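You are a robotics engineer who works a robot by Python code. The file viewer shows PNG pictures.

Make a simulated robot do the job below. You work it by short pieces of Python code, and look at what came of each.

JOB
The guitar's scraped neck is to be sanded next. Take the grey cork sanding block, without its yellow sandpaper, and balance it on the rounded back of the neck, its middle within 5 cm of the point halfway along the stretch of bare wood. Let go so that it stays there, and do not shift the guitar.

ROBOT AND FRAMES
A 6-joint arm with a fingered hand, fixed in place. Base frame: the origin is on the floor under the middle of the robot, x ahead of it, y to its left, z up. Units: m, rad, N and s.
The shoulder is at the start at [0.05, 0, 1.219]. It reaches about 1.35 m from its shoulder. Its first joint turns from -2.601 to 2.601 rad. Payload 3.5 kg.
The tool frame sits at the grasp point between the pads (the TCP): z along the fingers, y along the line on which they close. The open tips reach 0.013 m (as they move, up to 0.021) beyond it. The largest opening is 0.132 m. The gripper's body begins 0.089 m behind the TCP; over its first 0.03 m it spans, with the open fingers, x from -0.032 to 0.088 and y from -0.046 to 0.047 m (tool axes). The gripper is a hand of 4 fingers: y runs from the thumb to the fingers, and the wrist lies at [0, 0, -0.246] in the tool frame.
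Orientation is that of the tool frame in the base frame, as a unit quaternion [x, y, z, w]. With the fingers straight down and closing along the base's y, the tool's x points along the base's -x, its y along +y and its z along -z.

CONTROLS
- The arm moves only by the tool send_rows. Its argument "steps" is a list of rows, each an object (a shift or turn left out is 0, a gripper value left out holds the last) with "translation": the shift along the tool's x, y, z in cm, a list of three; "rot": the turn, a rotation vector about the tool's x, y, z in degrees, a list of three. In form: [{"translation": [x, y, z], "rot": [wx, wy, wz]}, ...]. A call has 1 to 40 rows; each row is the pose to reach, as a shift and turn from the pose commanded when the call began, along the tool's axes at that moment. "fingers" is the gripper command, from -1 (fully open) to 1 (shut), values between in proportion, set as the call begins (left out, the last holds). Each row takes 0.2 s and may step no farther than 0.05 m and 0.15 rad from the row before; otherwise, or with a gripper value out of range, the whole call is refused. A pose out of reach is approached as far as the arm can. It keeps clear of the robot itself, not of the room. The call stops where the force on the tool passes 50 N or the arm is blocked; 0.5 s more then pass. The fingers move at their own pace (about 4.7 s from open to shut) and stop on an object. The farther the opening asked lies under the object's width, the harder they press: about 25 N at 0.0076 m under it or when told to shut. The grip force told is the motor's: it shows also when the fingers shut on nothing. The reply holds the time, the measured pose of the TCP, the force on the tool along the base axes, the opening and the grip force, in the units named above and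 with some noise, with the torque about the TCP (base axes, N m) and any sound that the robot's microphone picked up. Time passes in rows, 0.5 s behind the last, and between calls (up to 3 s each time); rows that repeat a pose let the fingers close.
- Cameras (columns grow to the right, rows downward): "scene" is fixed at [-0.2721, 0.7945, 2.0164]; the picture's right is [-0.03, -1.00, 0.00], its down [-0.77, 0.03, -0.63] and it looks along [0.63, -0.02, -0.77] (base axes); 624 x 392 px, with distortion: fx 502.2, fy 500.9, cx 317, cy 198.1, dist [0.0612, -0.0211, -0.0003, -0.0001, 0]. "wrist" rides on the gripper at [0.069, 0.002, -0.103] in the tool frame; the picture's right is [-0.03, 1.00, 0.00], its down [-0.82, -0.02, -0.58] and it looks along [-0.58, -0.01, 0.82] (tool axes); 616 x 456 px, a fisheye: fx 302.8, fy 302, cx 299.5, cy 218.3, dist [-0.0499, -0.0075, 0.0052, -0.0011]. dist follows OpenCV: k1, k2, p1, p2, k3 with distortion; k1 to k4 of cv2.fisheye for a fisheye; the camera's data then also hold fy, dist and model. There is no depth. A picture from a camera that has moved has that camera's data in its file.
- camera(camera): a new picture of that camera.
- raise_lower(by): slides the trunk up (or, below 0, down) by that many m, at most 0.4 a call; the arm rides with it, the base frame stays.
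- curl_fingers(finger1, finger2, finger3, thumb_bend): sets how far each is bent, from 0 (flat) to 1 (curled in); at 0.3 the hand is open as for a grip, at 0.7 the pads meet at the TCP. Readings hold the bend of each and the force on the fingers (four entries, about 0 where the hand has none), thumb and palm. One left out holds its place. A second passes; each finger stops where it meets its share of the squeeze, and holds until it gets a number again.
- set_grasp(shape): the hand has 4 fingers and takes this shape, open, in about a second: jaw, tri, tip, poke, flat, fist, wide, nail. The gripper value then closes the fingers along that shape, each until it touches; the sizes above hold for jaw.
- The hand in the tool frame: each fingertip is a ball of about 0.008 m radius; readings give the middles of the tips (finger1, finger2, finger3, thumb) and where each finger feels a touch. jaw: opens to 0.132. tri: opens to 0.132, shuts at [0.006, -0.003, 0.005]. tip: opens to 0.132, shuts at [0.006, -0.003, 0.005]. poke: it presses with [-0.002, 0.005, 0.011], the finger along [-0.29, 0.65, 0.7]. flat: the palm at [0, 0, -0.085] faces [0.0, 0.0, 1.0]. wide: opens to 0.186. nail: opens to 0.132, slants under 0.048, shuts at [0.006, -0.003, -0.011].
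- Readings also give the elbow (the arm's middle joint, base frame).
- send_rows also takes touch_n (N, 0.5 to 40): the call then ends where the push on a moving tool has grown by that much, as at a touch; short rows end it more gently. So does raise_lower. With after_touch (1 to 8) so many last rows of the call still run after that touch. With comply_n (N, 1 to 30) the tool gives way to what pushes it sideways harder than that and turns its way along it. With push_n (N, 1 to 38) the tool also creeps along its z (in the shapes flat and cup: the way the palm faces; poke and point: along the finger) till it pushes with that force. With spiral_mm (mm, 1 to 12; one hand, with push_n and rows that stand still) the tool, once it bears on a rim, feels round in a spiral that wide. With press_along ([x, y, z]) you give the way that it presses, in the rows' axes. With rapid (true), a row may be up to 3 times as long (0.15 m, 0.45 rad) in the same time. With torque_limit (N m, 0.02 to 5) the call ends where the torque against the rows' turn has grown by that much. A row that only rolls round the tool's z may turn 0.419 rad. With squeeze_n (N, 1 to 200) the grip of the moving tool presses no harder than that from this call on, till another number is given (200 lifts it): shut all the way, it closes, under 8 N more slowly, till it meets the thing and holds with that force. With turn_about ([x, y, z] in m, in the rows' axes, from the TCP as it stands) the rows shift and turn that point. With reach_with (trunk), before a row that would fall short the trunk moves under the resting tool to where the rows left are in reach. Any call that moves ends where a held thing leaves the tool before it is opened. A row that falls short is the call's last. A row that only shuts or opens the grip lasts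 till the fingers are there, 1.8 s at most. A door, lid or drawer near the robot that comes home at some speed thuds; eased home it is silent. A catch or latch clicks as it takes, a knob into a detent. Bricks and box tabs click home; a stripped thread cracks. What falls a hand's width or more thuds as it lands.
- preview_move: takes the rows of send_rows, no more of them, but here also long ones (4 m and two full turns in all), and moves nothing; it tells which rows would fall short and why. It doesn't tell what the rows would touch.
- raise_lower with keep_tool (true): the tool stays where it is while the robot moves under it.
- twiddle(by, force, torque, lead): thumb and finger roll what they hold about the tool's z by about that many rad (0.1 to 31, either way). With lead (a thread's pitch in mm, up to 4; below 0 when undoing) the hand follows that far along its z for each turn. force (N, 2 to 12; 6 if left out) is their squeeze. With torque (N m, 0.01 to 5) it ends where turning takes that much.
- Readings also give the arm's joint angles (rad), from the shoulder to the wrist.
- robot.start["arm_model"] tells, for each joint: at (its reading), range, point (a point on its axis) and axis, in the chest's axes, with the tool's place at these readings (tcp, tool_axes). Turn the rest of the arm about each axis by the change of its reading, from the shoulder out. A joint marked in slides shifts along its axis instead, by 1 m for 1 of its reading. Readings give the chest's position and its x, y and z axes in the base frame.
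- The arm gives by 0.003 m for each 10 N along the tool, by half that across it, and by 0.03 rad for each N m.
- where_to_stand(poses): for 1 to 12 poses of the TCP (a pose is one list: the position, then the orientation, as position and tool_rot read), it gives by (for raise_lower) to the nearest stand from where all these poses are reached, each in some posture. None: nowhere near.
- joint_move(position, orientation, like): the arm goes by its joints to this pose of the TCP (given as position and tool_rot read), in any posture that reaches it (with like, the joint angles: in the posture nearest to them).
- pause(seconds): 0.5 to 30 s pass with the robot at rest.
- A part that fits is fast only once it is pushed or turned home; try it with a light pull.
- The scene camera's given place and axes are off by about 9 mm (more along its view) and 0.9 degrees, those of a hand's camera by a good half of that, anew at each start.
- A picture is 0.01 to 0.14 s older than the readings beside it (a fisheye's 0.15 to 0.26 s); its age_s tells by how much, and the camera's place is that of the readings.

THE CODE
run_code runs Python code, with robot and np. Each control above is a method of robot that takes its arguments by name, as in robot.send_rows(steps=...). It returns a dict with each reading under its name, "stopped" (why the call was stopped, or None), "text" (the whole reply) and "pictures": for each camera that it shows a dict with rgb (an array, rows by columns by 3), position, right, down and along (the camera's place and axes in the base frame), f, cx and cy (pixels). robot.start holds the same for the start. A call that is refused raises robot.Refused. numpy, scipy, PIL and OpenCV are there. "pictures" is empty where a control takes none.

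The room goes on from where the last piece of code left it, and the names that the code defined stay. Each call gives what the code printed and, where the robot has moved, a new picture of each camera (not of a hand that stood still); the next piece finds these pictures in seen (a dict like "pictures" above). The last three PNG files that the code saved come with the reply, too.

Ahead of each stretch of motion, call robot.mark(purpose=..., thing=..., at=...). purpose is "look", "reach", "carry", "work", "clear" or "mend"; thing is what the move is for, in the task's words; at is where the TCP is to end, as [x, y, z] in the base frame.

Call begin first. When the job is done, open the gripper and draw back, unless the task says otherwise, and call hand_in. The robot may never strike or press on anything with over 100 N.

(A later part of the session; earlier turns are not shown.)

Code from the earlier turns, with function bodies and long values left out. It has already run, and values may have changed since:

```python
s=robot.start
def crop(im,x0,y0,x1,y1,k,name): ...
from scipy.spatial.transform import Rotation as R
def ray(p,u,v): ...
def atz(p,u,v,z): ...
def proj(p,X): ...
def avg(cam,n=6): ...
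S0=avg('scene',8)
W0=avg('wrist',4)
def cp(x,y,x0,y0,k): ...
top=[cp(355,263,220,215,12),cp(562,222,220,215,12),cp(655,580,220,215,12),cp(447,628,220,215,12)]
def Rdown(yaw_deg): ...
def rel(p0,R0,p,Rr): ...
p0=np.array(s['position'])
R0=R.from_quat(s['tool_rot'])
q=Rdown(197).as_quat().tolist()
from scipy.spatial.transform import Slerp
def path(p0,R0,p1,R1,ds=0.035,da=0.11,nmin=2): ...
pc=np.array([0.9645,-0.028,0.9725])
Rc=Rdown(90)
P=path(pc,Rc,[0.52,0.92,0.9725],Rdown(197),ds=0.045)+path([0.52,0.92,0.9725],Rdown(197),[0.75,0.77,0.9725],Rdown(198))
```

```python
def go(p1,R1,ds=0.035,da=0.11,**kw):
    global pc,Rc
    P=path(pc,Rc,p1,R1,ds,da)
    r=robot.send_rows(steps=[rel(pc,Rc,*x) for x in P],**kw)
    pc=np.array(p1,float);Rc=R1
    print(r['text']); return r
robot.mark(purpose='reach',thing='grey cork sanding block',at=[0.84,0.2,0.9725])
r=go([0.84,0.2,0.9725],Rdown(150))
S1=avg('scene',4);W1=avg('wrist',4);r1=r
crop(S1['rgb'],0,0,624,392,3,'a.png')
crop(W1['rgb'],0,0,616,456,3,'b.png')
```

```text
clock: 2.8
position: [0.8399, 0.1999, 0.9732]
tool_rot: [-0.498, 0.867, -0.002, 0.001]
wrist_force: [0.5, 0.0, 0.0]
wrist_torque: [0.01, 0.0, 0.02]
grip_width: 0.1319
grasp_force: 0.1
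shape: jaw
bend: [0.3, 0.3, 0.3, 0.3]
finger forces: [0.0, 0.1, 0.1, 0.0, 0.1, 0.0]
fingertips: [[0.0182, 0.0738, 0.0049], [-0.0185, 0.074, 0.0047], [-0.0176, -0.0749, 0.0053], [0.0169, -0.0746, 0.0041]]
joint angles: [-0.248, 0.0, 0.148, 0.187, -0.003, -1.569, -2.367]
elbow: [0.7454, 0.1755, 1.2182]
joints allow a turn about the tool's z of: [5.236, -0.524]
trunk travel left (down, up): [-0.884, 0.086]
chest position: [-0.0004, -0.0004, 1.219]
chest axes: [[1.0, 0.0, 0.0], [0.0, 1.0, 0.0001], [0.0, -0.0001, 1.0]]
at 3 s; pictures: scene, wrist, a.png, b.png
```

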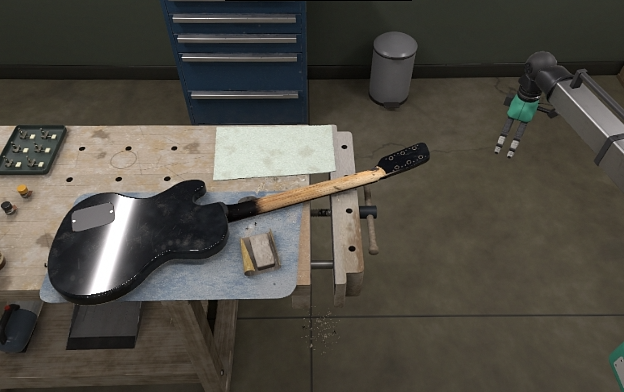

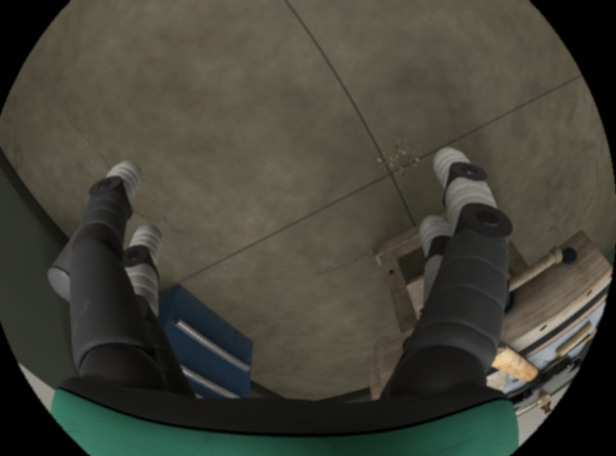

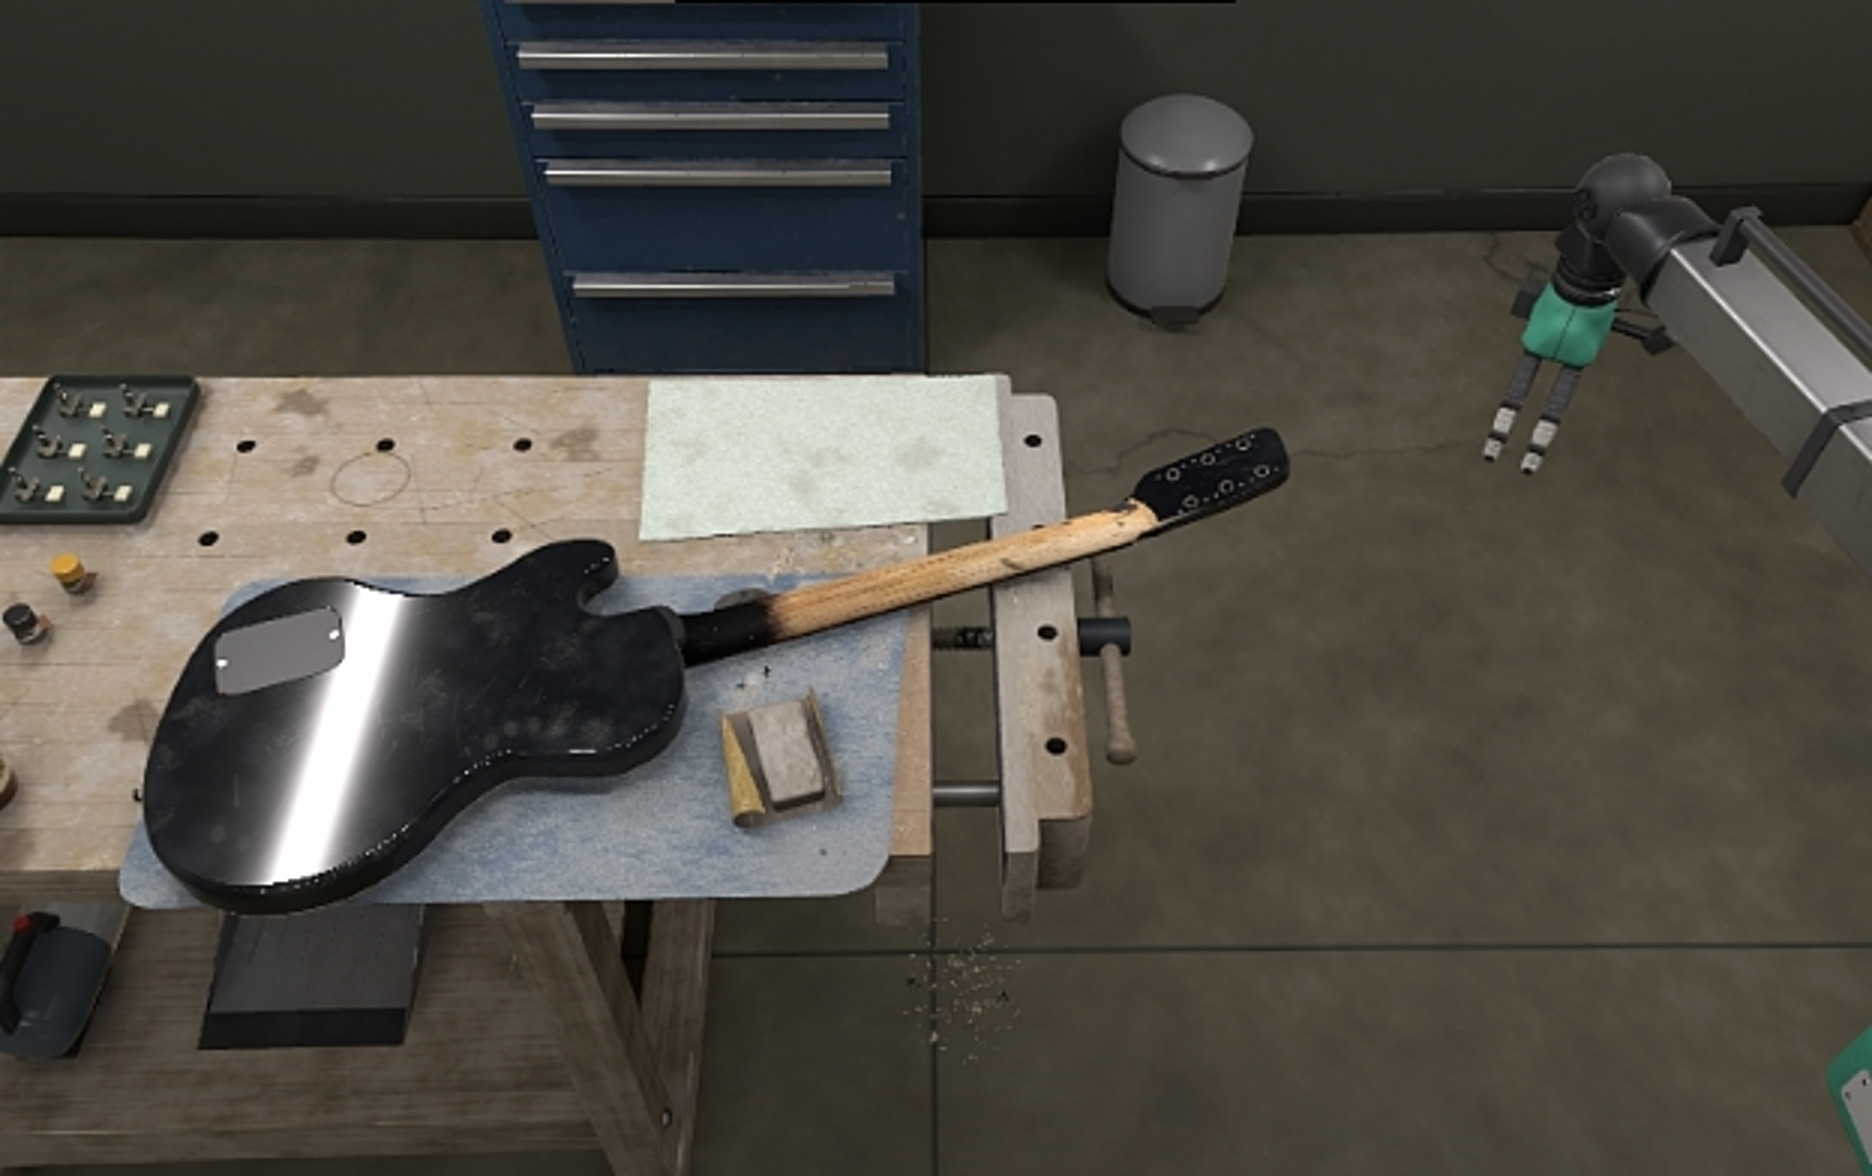

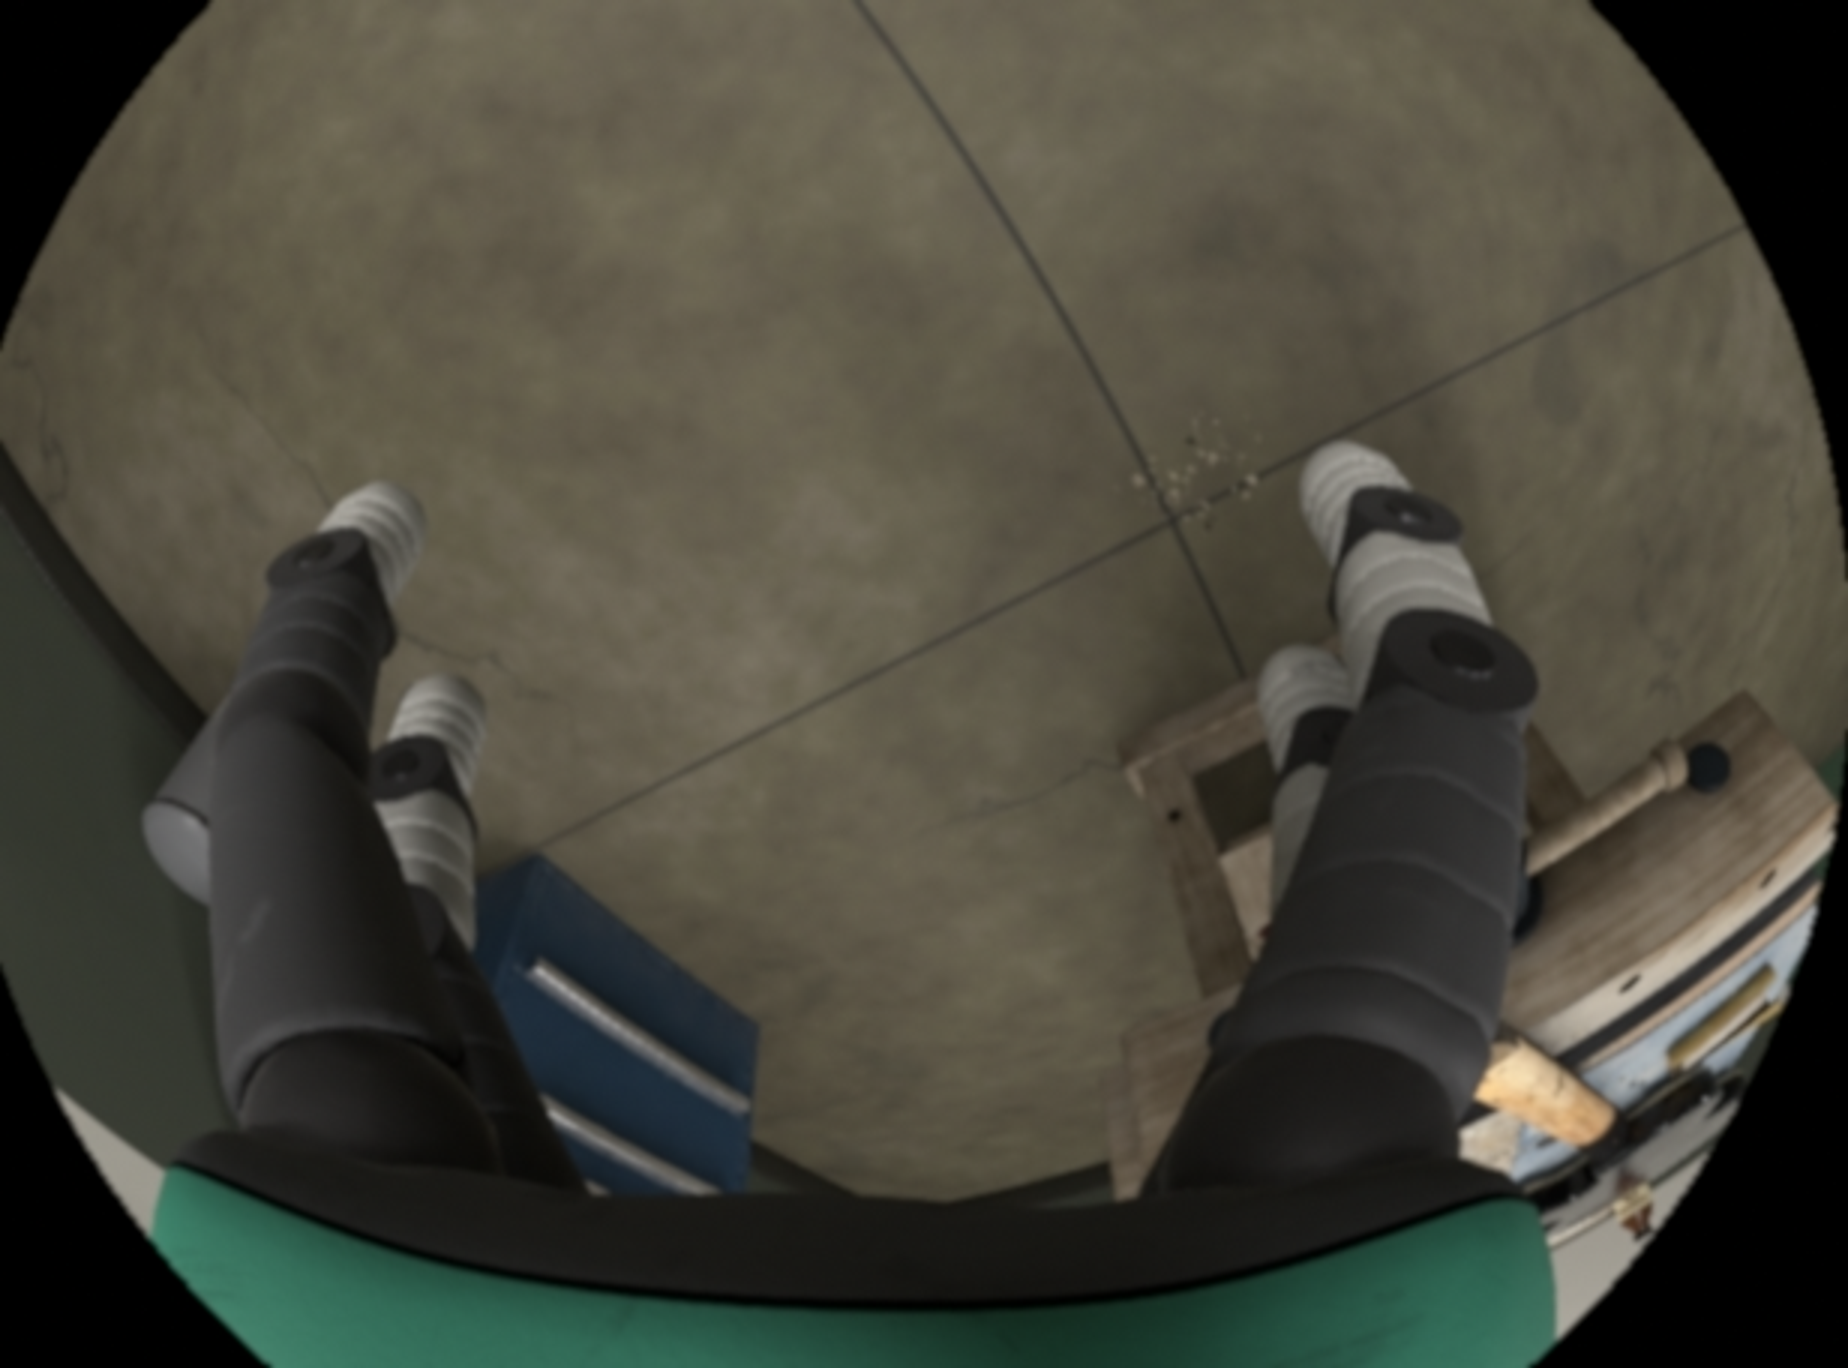

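```python
def tri(*obs):
    A=np.zeros((3,3));b=np.zeros(3);rs=[]
    for p,u,v in obs:
        o,d=ray(p,u,v);M=np.eye(3)-np.outer(d,d);A+=M;b+=M@o;rs.append((o,M))
    X=np.linalg.solve(A,b);return X.round(4),[round(float(np.linalg.norm(M@(X-o))),4) for o,M in rs]
f3=lambda x,y:(x/3-.5,y/3-.5)
print(tri((S1,*f3(1056,746)),(W1,*f3(1769,880))))
print(tri((S1,*f3(1047,632)),(W1,*f3(1630,984))))
print('neck start',tri((S1,*f3(772,612)),(W1,*f3(1605,1138))))
print('cross',atz(W1,*f3(1173,520),0))
print(proj(S1,np.array(r1['position'])+R.from_quat(r1['tool_rot']).apply(np.array(r1['fingertips'])))*3+1.5)
crop(W1['rgb'],470,220,616,430,7,'a.png')
crop(S1['rgb'],480,80,570,170,10,'b.png')
crop(S0['rgb'],534,40,624,130,10,'c.png')
```

```text
(array([0.4871, 0.6818, 0.8832]), [0.0124, 0.0124])
(array([0.618 , 0.6786, 0.8843]), [0.0125, 0.0125])
neck start (array([0.6161, 0.9345, 0.924 ]), [0.0087, 0.0087])
cross [0.76884126 0.78617475 0.        ]
[[1502.76124735  435.08673503]
 [1465.3762524   422.73725723]
 [1508.29368185  333.8694297 ]
 [1542.22678732  343.49899647]]
at 3 s; pictures: a.png, b.png, c.png
```

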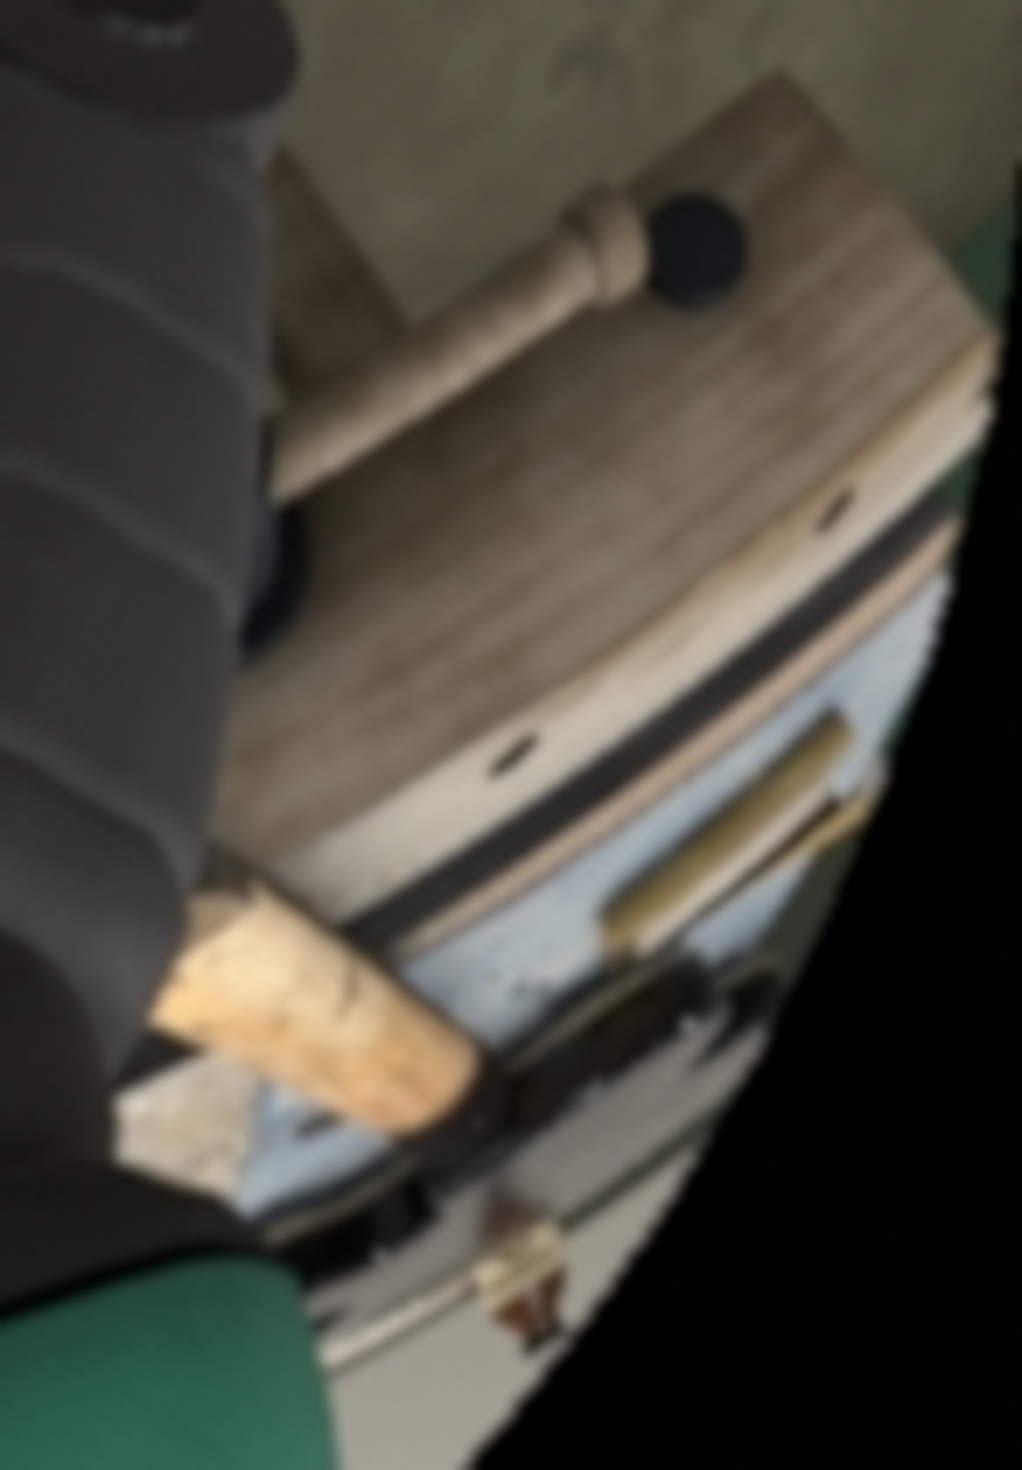

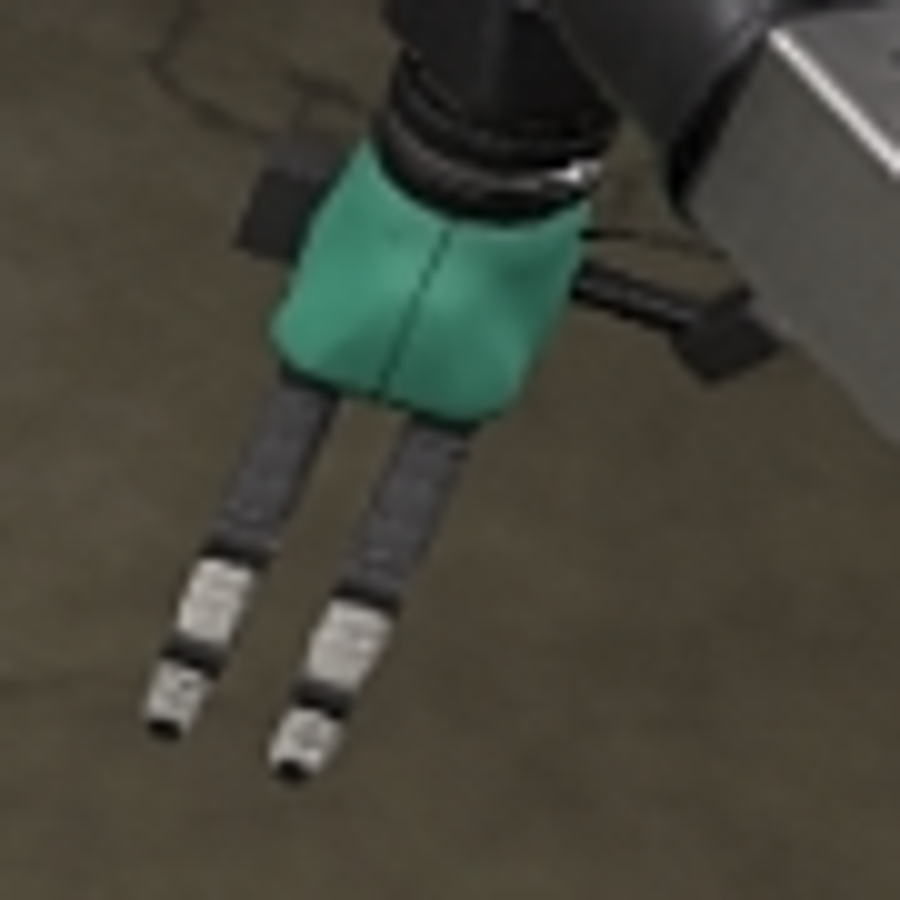

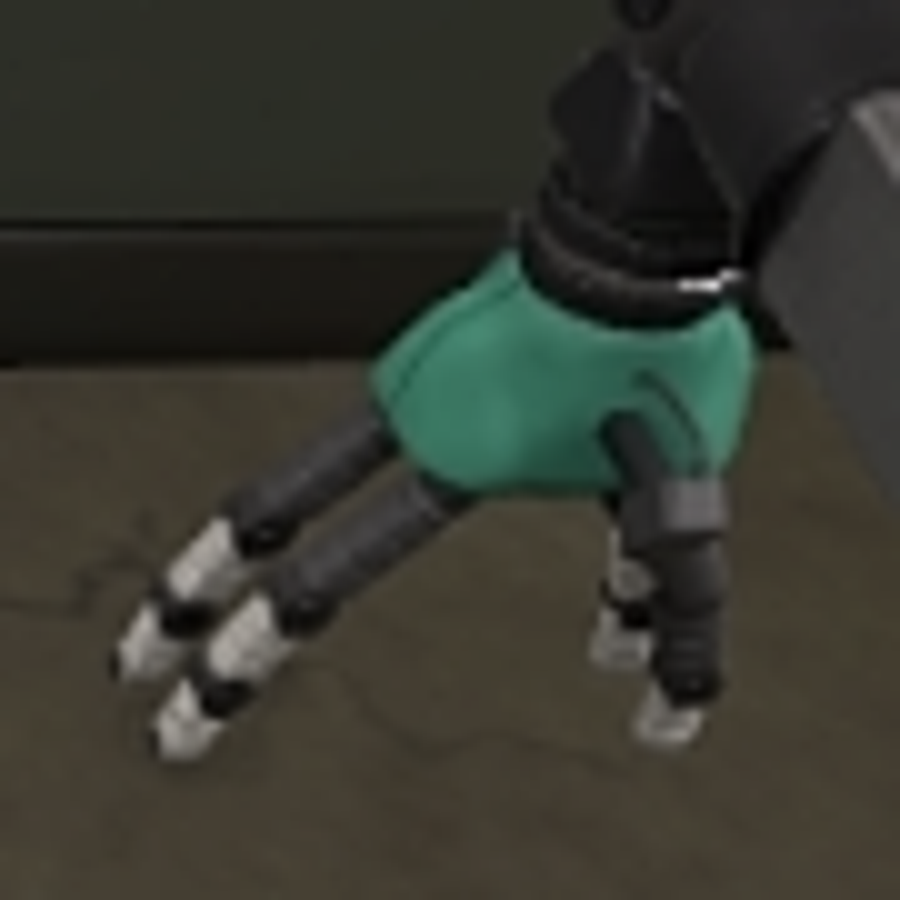

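```python
from scipy.optimize import least_squares
def corr(p,x):
    M=np.stack([p['right'],p['down'],p['along']],1); U,_,Vt=np.linalg.svd(M); M=U@Vt
    q=dict(p); q['position']=np.array(p['position'])+M@x[:3]; M2=M@R.from_rotvec(x[3:6]).as_matrix()
    q['right'],q['down'],q['along']=M2.T; return q
XC=np.zeros(12)
def C(p,x=None):
    x=XC if x is None else x
    return corr(p,x[6:12] if p['model']=='fisheye' else x[:6])
def tips(r): return np.array(r['position'])+R.from_quat(r['tool_rot']).apply(np.array(r['fingertips']))
known=[] # pic, uv, X, sigma
for uv,X in zip([(184,735),(143,657),(617,645),(663,722)],tips(s)): known.append((S0,cp(*uv,534,40,10),X,0.8))
for uv,X in zip([(298,752),(172,708)],tips(r1)): known.append((S1,cp(*uv,480,80,10),X,0.8))
for uv,X in zip([(1351,492),(1305,690),(442,720),(378,530)],tips(r1)): known.append((W1,f3(*uv),X,4))
feat={'h1':[(S1,f3(1056,746)),(W1,cp(835,510,470,220,7))],'h2':[(S1,f3(1047,632)),(W1,cp(513,755,470,220,7))],
 'cross':[(S1,f3(935,951)),(W0,f3(1491,92)),(W1,f3(1173,520))],
 'crackA':[(S0,f3(1487,262)),(W0,f3(700,915))][:0],
 'mark':[(S1,f3(1011,564)),(W1,cp(348,990,470,220,7))]}
feat={k:v for k,v in feat.items() if v}
zfix={'cross':0.0}
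def BA(verbose=True):
    global XC,PTS
    names=list(feat); X0=np.concatenate([XC]+[tri(*[(C(o[0]),*o[1]) for o in feat[n]])[0] for n in names])
    def res(x,show=False):
        out=[x[:3]/[0.007,0.007,0.012],x[3:6]/0.012,x[6:9]/0.004,x[9:12]/0.007]
        for p,uv,X,sg in known:
            e=proj(C(p,x),X)[0]-uv; out.append(e/sg)
            if show: print('k',p['model'],e.round(1),end='; ')
        for i,n in enumerate(names):
            X=x[12+3*i:15+3*i]; es=[]
            for o in feat[n]:
                e=proj(C(o[0],x),X)[0]-o[1]; out.append(e/(o[2] if len(o)>2 else (0.8 if o[0]['model']=='fisheye' else 0.5))); es.append(e.round(1).tolist())
            if n in zfix: out.append([(X[2]-zfix[n])/0.001])
            if show: print('\n',n,X.round(4),es,end='')
        return np.concatenate(out)
    sol=least_squares(res,X0,x_scale=0.01); XC=sol.x[:12]; PTS={n:sol.x[12+3*i:15+3*i] for i,n in enumerate(names)}
    if verbose: res(sol.x,True); print('\nXC',XC.round(4))
BA()
for z in (0.88,0.9): print(np.array([atz(C(S0),*t,z) for t in top]).round(3))
for z in (0.92,0.95,0.98): print('head tip',atz(C(S0),*f3(1288,465),z),atz(C(S0),*f3(1150,530),z))
```

```text
k radial [-0.7 -0.1]; k radial [-0.3 -0. ]; k radial [0.5 0.7]; k radial [ 0.1 -0.1]; k radial [-0.1 -0.4]; k radial [-0.1 -0.3]; k fisheye [1.6 0.3]; k fisheye [ 1.5 -0. ]; k fisheye [-0.6 -3.5]; k fisheye [0.2 2.6]; 
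 h1 [0.492  0.6899 0.9001] [[0.0, 0.0], [-0.0, 0.0]]
 h2 [0.6208 0.6903 0.9003] [[0.0, 0.1], [-0.1, 0.1]]
 cross [ 7.504e-01  7.995e-01 -1.000e-04] [[0.1, -0.1], [0.6, -0.2], [-0.0, -0.0]]
 mark [0.6835 0.7223 0.9265] [[0.0, 0.0], [-0.0, 0.1]]
XC [-0.003  -0.0025  0.0148  0.0135 -0.0093 -0.0148  0.0048  0.0026 -0.0043
  0.0029  0.0109  0.0102]
[[0.549 0.967 0.88 ]
 [0.56  0.92  0.88 ]
 [0.462 0.895 0.88 ]
 [0.451 0.94  0.88 ]]
[[0.535 0.964 0.9  ]
 [0.545 0.918 0.9  ]
 [0.449 0.893 0.9  ]
 [0.438 0.937 0.9  ]]
head tip [0.81836037 0.43604504 0.92      ] [0.73145804 0.58440491 0.92      ]
head tip [0.78856444 0.44601352 0.95      ] [0.70406167 0.59027685 0.95      ]
head tip [0.75876851 0.455982   0.98      ] [0.6766653  0.59614879 0.98      ]
at 3 s; pictures: none, as the robot has not moved
```

```python
def bez(p0,c,p1,R0,R1,ds=0.035):
    t=np.linspace(0,1,300)[:,None];B=(1-t)**2*np.array(p0)+2*t*(1-t)*np.array(c)+t**2*np.array(p1)
    L=np.r_[0,np.cumsum(np.linalg.norm(np.diff(B,axis=0),axis=1))]
    n=int(np.ceil(L[-1]/ds))+1;w=np.ones(n);w[0]=w[-1]=.5;k=np.clip(np.cumsum(w)/w.sum(),0,1)
    sl=Slerp([0,1],R.concatenate([R0,R1]))
    return [(np.array([np.interp(a*L[-1],L,B[:,j]) for j in range(3)]),sl(a)) for a in k]
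P=bez(pc,[0.58,0.27,0.9725],[0.525,0.72,0.9725],Rc,Rdown(188))
rows=[rel(pc,Rc,*x) for x in P]
t=robot.preview_move(steps=rows)['text'];print(t)
if t.startswith('every'):
    robot.mark(purpose='reach',thing='grey cork sanding block',at=[0.525,0.72,0.9725])
    r2=robot.send_rows(steps=rows);pc,Rc=P[-1];print(r2['text'])
    S2=avg('scene',4);W2=avg('wrist',4)
    crop(S2['rgb'],200,120,450,310,6,'a.png')
    crop(W2['rgb'],0,0,616,456,3,'b.png')
```

```text
every row is in reach
fingertips at the last pose, as now bent (base frame): [[0.455, 0.692, 0.968], [0.45, 0.728, 0.968], [0.596, 0.748, 0.968], [0.601, 0.713, 0.968]]
clock: 5.6
position: [0.5867, 0.4617, 0.9729]
tool_rot: [-0.657, 0.754, -0.002, 0.001]
wrist_force: [0.2, 0.0, -0.1]
wrist_torque: [0.04, -0.03, 0.02]
grip_width: 0.1319
grasp_force: 0.0
shape: jaw
bend: [0.3, 0.3, 0.3, 0.3]
finger forces: [0.1, 0.0, 0.0, 0.0, 0.1, 0.0]
fingertips: [[0.0182, 0.0738, 0.0049], [-0.0185, 0.074, 0.0047], [-0.0176, -0.0749, 0.0053], [0.0169, -0.0746, 0.0041]]
joint angles: [-0.712, 0.0, 0.096, 0.131, -0.002, -1.567, -2.293]
elbow: [0.5105, 0.3952, 1.2196]
out of reach, approached as far as the arm can: row 12 (row 12: the arm can't take that pose from this posture; short by 0.012 m and 0.017 rad)
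joints allow a turn about the tool's z of: [5.236, -0.698]
trunk travel left (down, up): [-0.884, 0.086]
chest position: [-0.0003, -0.0003, 1.219]
chest axes: [[1.0, 0.0001, -0.0001], [-0.0001, 1.0, 0.0001], [0.0001, -0.0001, 1.0]]
at 6 s; pictures: scene, wrist, a.png, b.png
```

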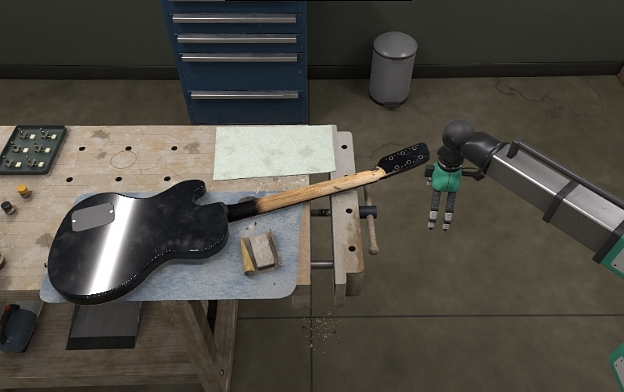

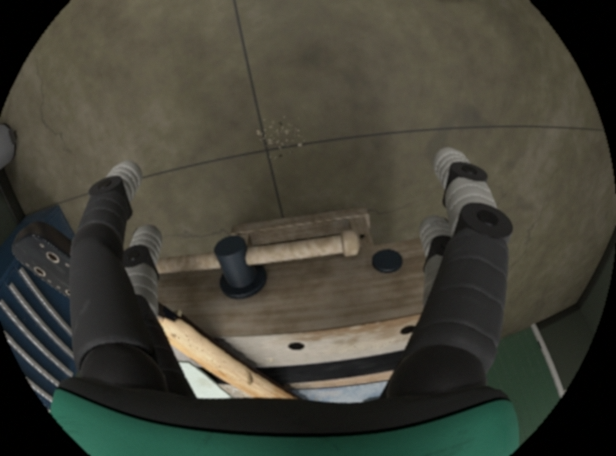

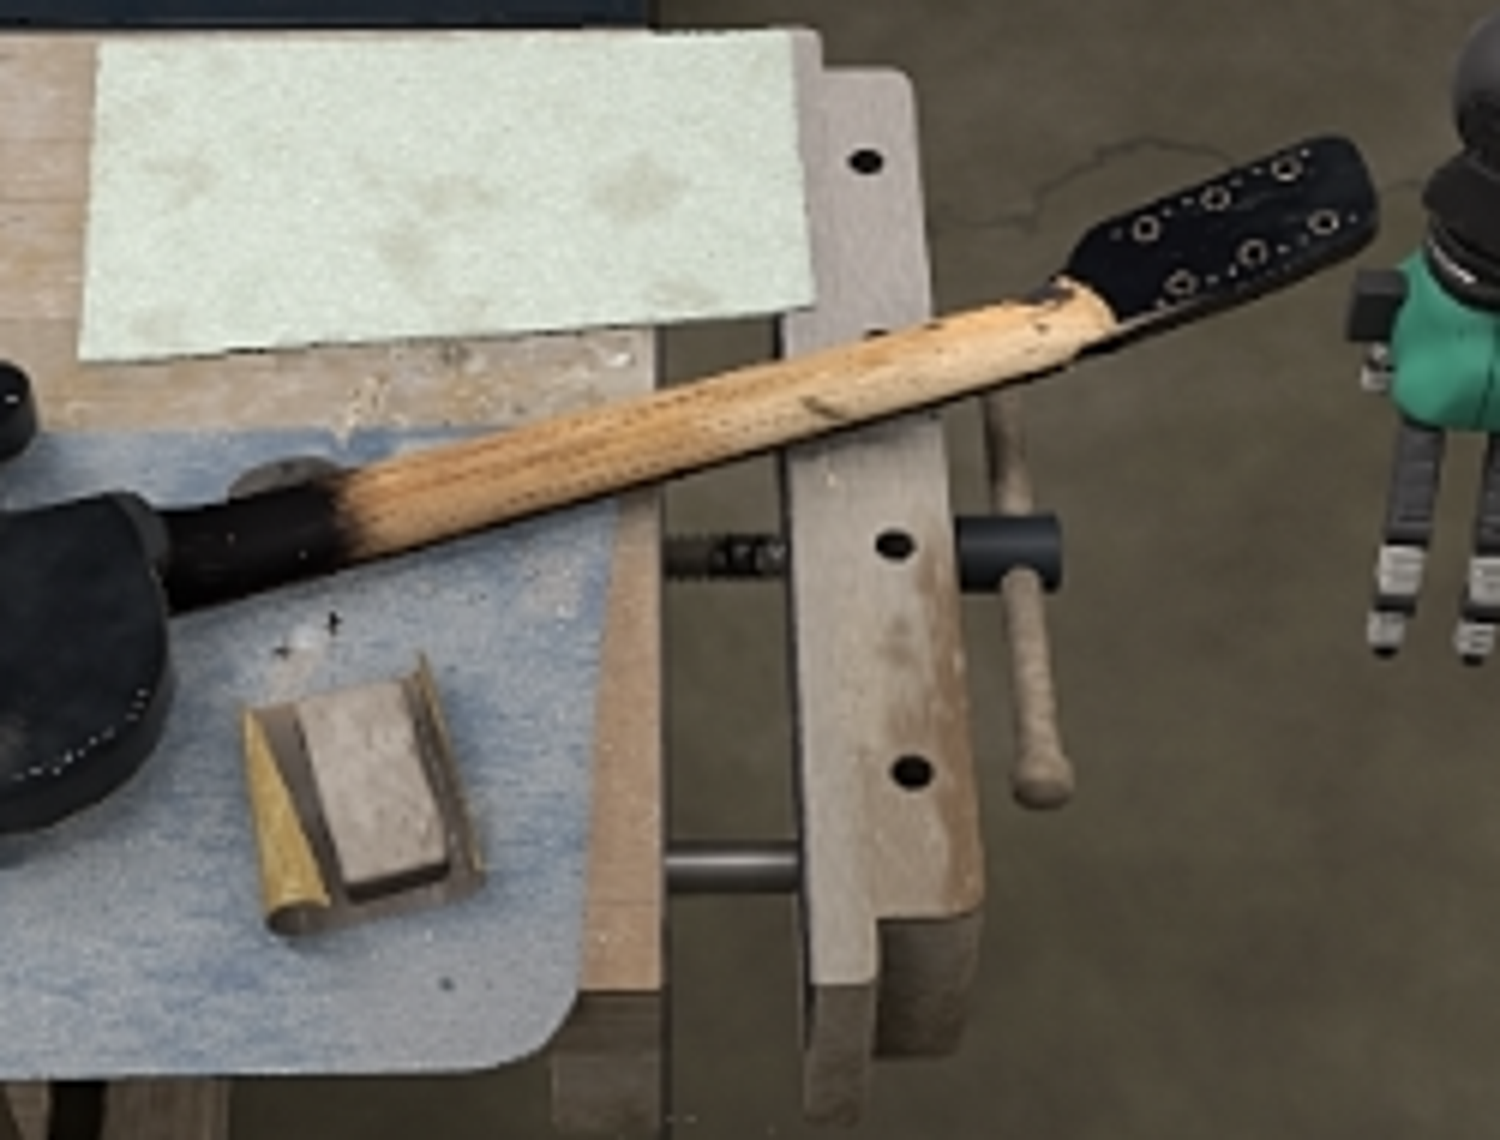

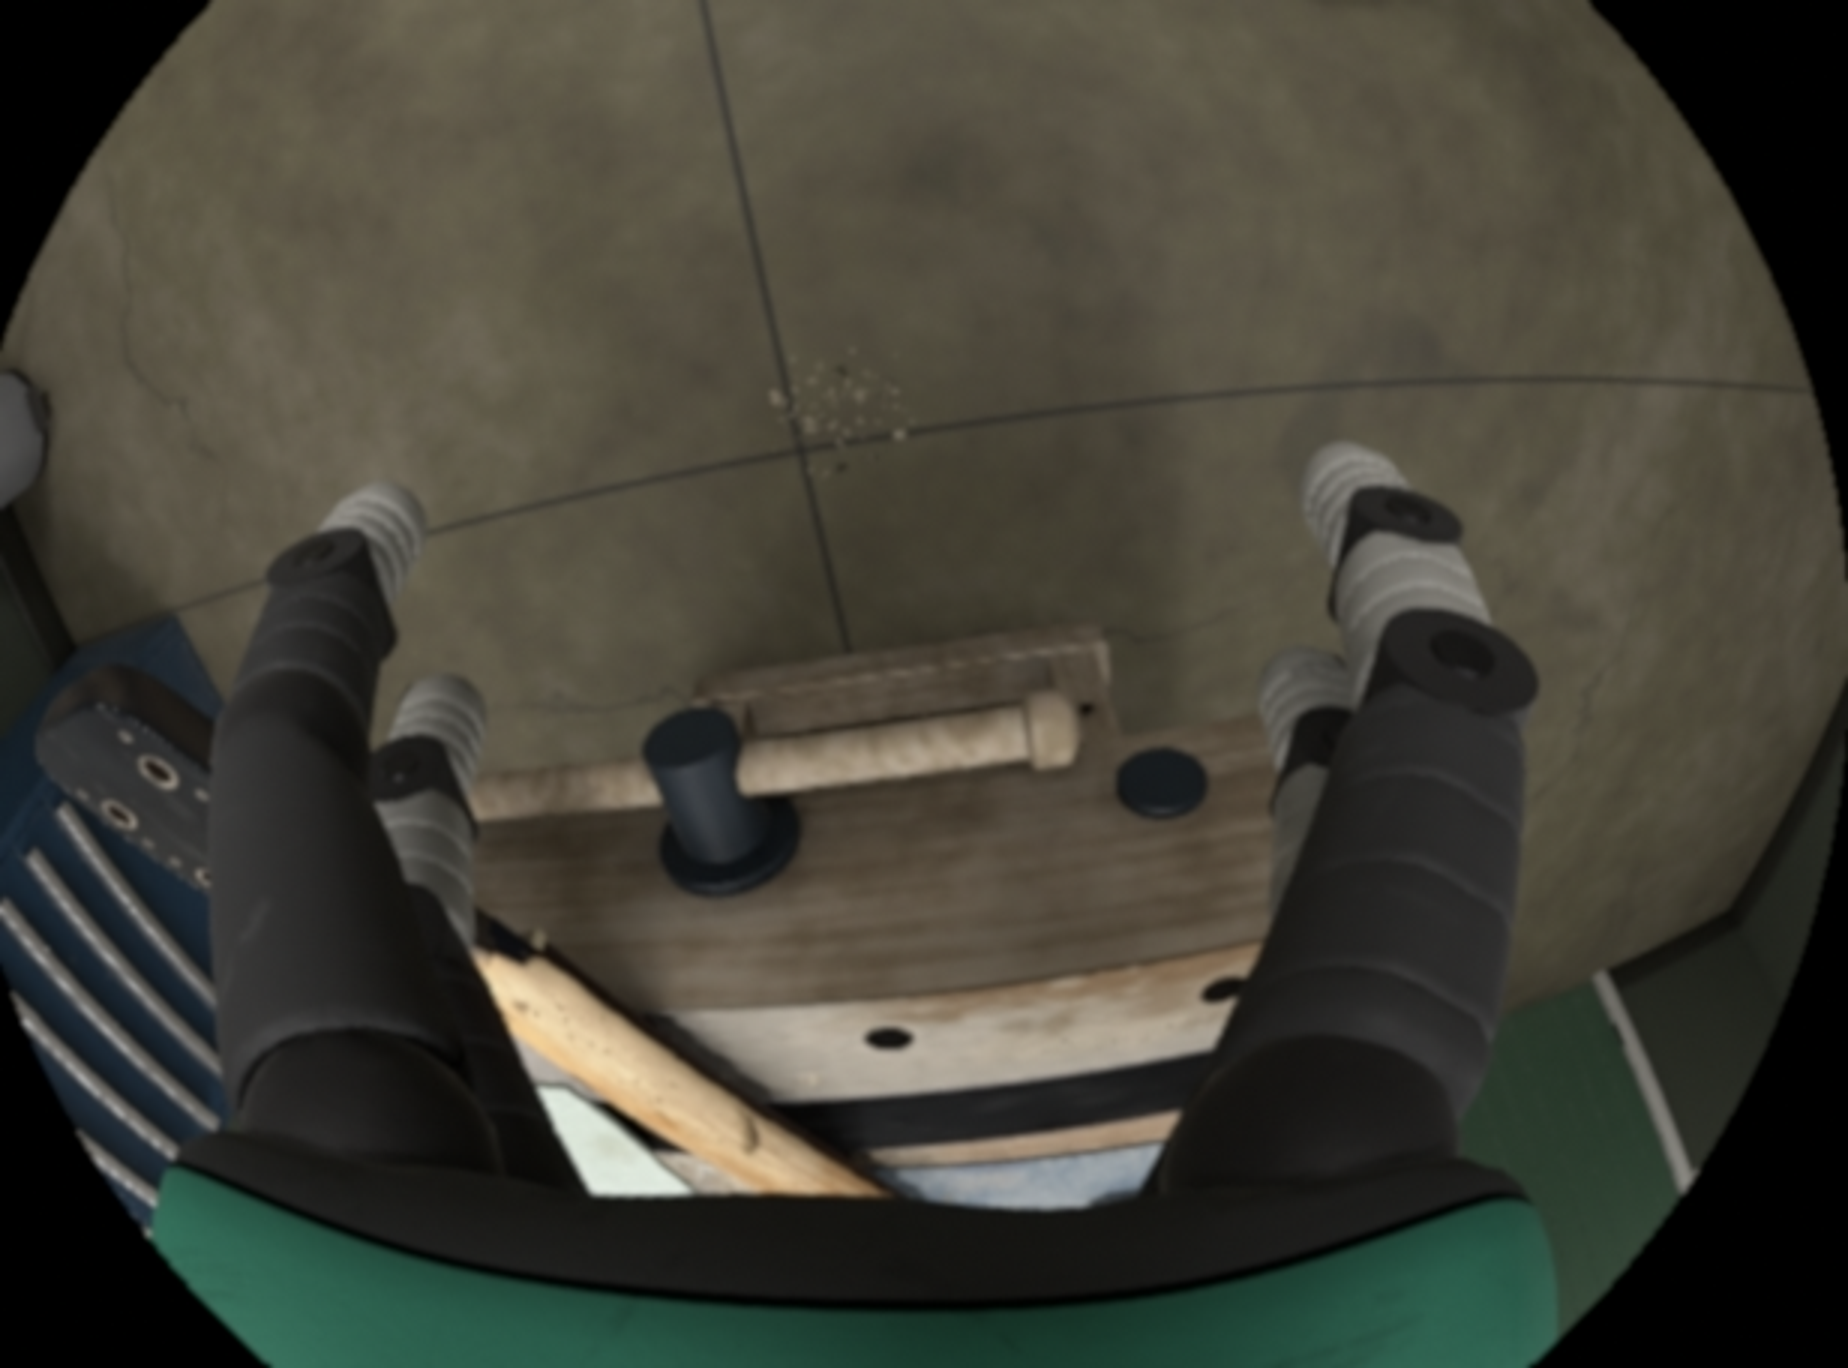

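```python
import re,ast
def prev_tips(tr):
    t=robot.preview_move(steps=[{'translation':list(map(float,tr))}])['text']
    return np.array(ast.literal_eval(t.split('(base frame):')[1].split('\n')[0].strip()))
def cmdpose(r):
    T=np.array([[150,0,0],[-150,0,0],[0,150,0],[0,-150,0],[0,0,0],[0.03,0.05,0.04]])
    A=[];B=[]
    for t in T: A.append(np.array(r['fingertips'])+t/100);B.append(prev_tips(t))
    A=np.concatenate(A);B=np.concatenate(B)
    Rr,e=R.align_vectors(B-B.mean(0),A-A.mean(0))
    return B.mean(0)-Rr.apply(A.mean(0)),Rr,e
def desc(Rr):
    M=Rr.as_matrix();return 'yaw %.2f z-axis %s'%(np.degrees(np.arctan2(M[1,1],M[0,1]))%360,M[:,2].round(4))
for i in range(3):
    a,b,e=cmdpose(r2);print(a.round(4),desc(b),e)
print(P[10][0],desc(P[10][1]),P[11][0],desc(P[11][1]),desc(R.from_quat(r2['tool_rot'])))
c6=lambda x,y:cp(x,y,200,120,6)
feat['h1']=[(S2,c6(912,772)),feat['h1'][1]]
feat['h2']=[(S2,c6(894,544)),feat['h2'][1],(W2,f3(888,1038))]
feat['cross'].append((W2,f3(801,450)))
feat['mark']=[(S2,c6(820,408),1),feat['mark'][1],(W2,f3(751,1130),2)]
feat['t1']=[(S2,c6(1323,221)),(W2,f3(157,771))]
feat['t2']=[(S2,c6(1286,167)),(W2,f3(119,814))]
for uv,X in zip([(1473,643),(1385,637)],tips(r2)): known.append((S2,c6(*uv),X,0.8))
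BA()
```

```text
[0.5848 0.4611 0.9697] yaw 172.33 z-axis [-0.  0. -1.] 0.004583092963756979
[0.5848 0.4611 0.9697] yaw 172.33 z-axis [-0.  0. -1.] 0.004583092963756979
[0.5848 0.4611 0.9697] yaw 172.33 z-axis [-0.  0. -1.] 0.004583092963756979
[0.59334803 0.44001022 0.9725    ] yaw 171.00 z-axis [ 0.  0. -1.] [0.58091619 0.47166662 0.9725    ] yaw 173.00 z-axis [ 0.  0. -1.] yaw 172.13 z-axis [ 0.0041 -0.0017 -1.    ]
k radial [-0.7 -0.1]; k radial [-0.3  0. ]; k radial [0.5 0.6]; k radial [ 0.1 -0.2]; k radial [ 0.1 -0.2]; k radial [ 0.  -0.1]; k fisheye [ 1.3 -0.2]; k fisheye [ 1.5 -0.6]; k fisheye [-0.  -2.9]; k fisheye [0.6 3.4]; k radial [-0.2 -0.1]; k radial [-0.  -0.4]; 
 h1 [0.4934 0.6915 0.9012] [[0.0, 0.0], [-0.0, 0.1]]
 h2 [0.6221 0.6918 0.902 ] [[-0.0, 0.0], [0.1, 0.5], [0.0, -0.3]]
 cross [ 7.523e-01  8.032e-01 -1.000e-04] [[0.1, -0.0], [0.6, -0.4], [-0.1, 0.5], [-0.0, -0.4]]
 mark [0.685  0.7242 0.9267] [[0.1, 0.4], [-0.1, -0.1], [-0.3, 1.0]]
 t1 [0.7709 0.4774 0.9629] [[0.0, -0.0], [0.0, -0.0]]
 t2 [0.808  0.4903 0.9632] [[-0.0, 0.1], [-0.1, 0.0]]
XC [-0.0036 -0.0049  0.0131  0.0133 -0.0099 -0.0116  0.0047  0.0026 -0.0046
  0.0028  0.0103  0.0142]
at 6 s; pictures: scene, wrist
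```

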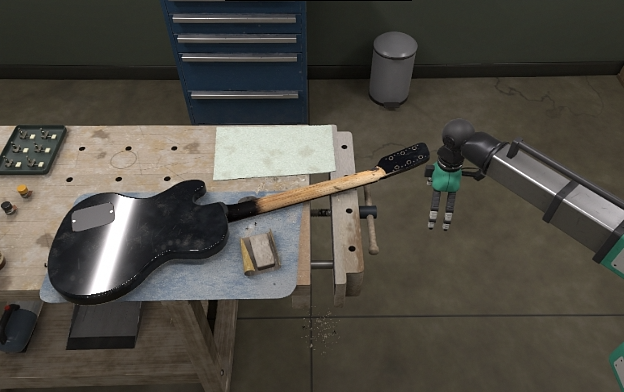

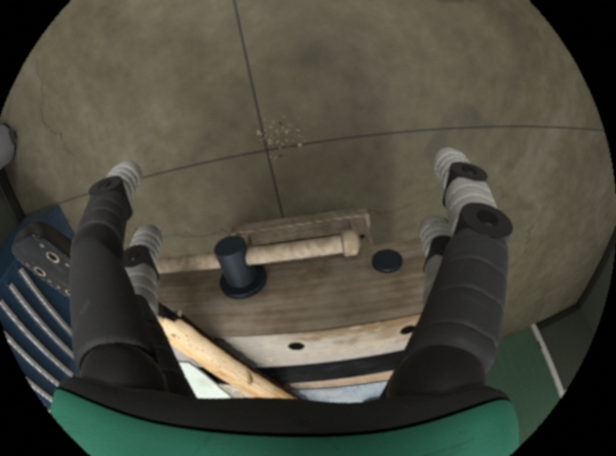

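```python
pc,Rc,_=cmdpose(r2)
Rc=Rdown(172.33)
P=bez([pc[0],pc[1],0.9727],[0.545,0.6,0.9727],[0.505,0.825,0.9727],Rc,Rdown(194.5))
rows=[rel(pc,Rc,*x) for x in P]
t=robot.preview_move(steps=rows)['text'];print(t)
if t.startswith('every'):
    robot.mark(purpose='reach',thing='grey cork sanding block',at=[0.505,0.825,0.9727])
    r3=robot.send_rows(steps=rows);pc,Rc=P[-1];print(r3['text'])
    S3=avg('scene',4);W3=avg('wrist',6)
    crop(S3['rgb'],200,120,450,310,6,'a.png')
    crop(W3['rgb'],0,0,616,456,3,'b.png')
    a,b,e=cmdpose(r3);print(a.round(4),desc(b),e)
```

```text
every row is in reach
fingertips at the last pose, as now bent (base frame): [[0.438, 0.789, 0.968], [0.429, 0.824, 0.968], [0.573, 0.861, 0.968], [0.582, 0.826, 0.968]]
clock: 8.5
position: [0.5051, 0.824, 0.9715]
tool_rot: [0.791, -0.612, -0.001, 0.002]
wrist_force: [-0.2, -0.5, -0.3]
wrist_torque: [0.0, 0.0, -0.02]
grip_width: 0.1319
grasp_force: 0.1
shape: jaw
bend: [0.3, 0.3, 0.3, 0.3]
finger forces: [0.0, 0.0, 0.1, 0.1, 0.0, 0.0]
fingertips: [[0.0182, 0.0738, 0.0049], [-0.0185, 0.074, 0.0047], [-0.0176, -0.0749, 0.0053], [0.0169, -0.0746, 0.0041]]
joint angles: [-1.066, 0.0, 0.216, 0.248, 0.002, -1.576, -2.328]
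elbow: [0.4595, 0.7391, 1.2216]
joints allow a turn about the tool's z of: [5.236, -0.524]
trunk travel left (down, up): [-0.884, 0.086]
chest position: [-0.0005, -0.0005, 1.219]
chest axes: [[1.0, 0.0, 0.0001], [0.0, 1.0, 0.0001], [-0.0001, -0.0001, 1.0]]
[0.5051 0.8249 0.9726] yaw 194.50 z-axis [ 0.e+00 -1.e-04 -1.e+00] 0.004399421419849159
at 8 s; pictures: scene, wrist, a.png, b.png
```

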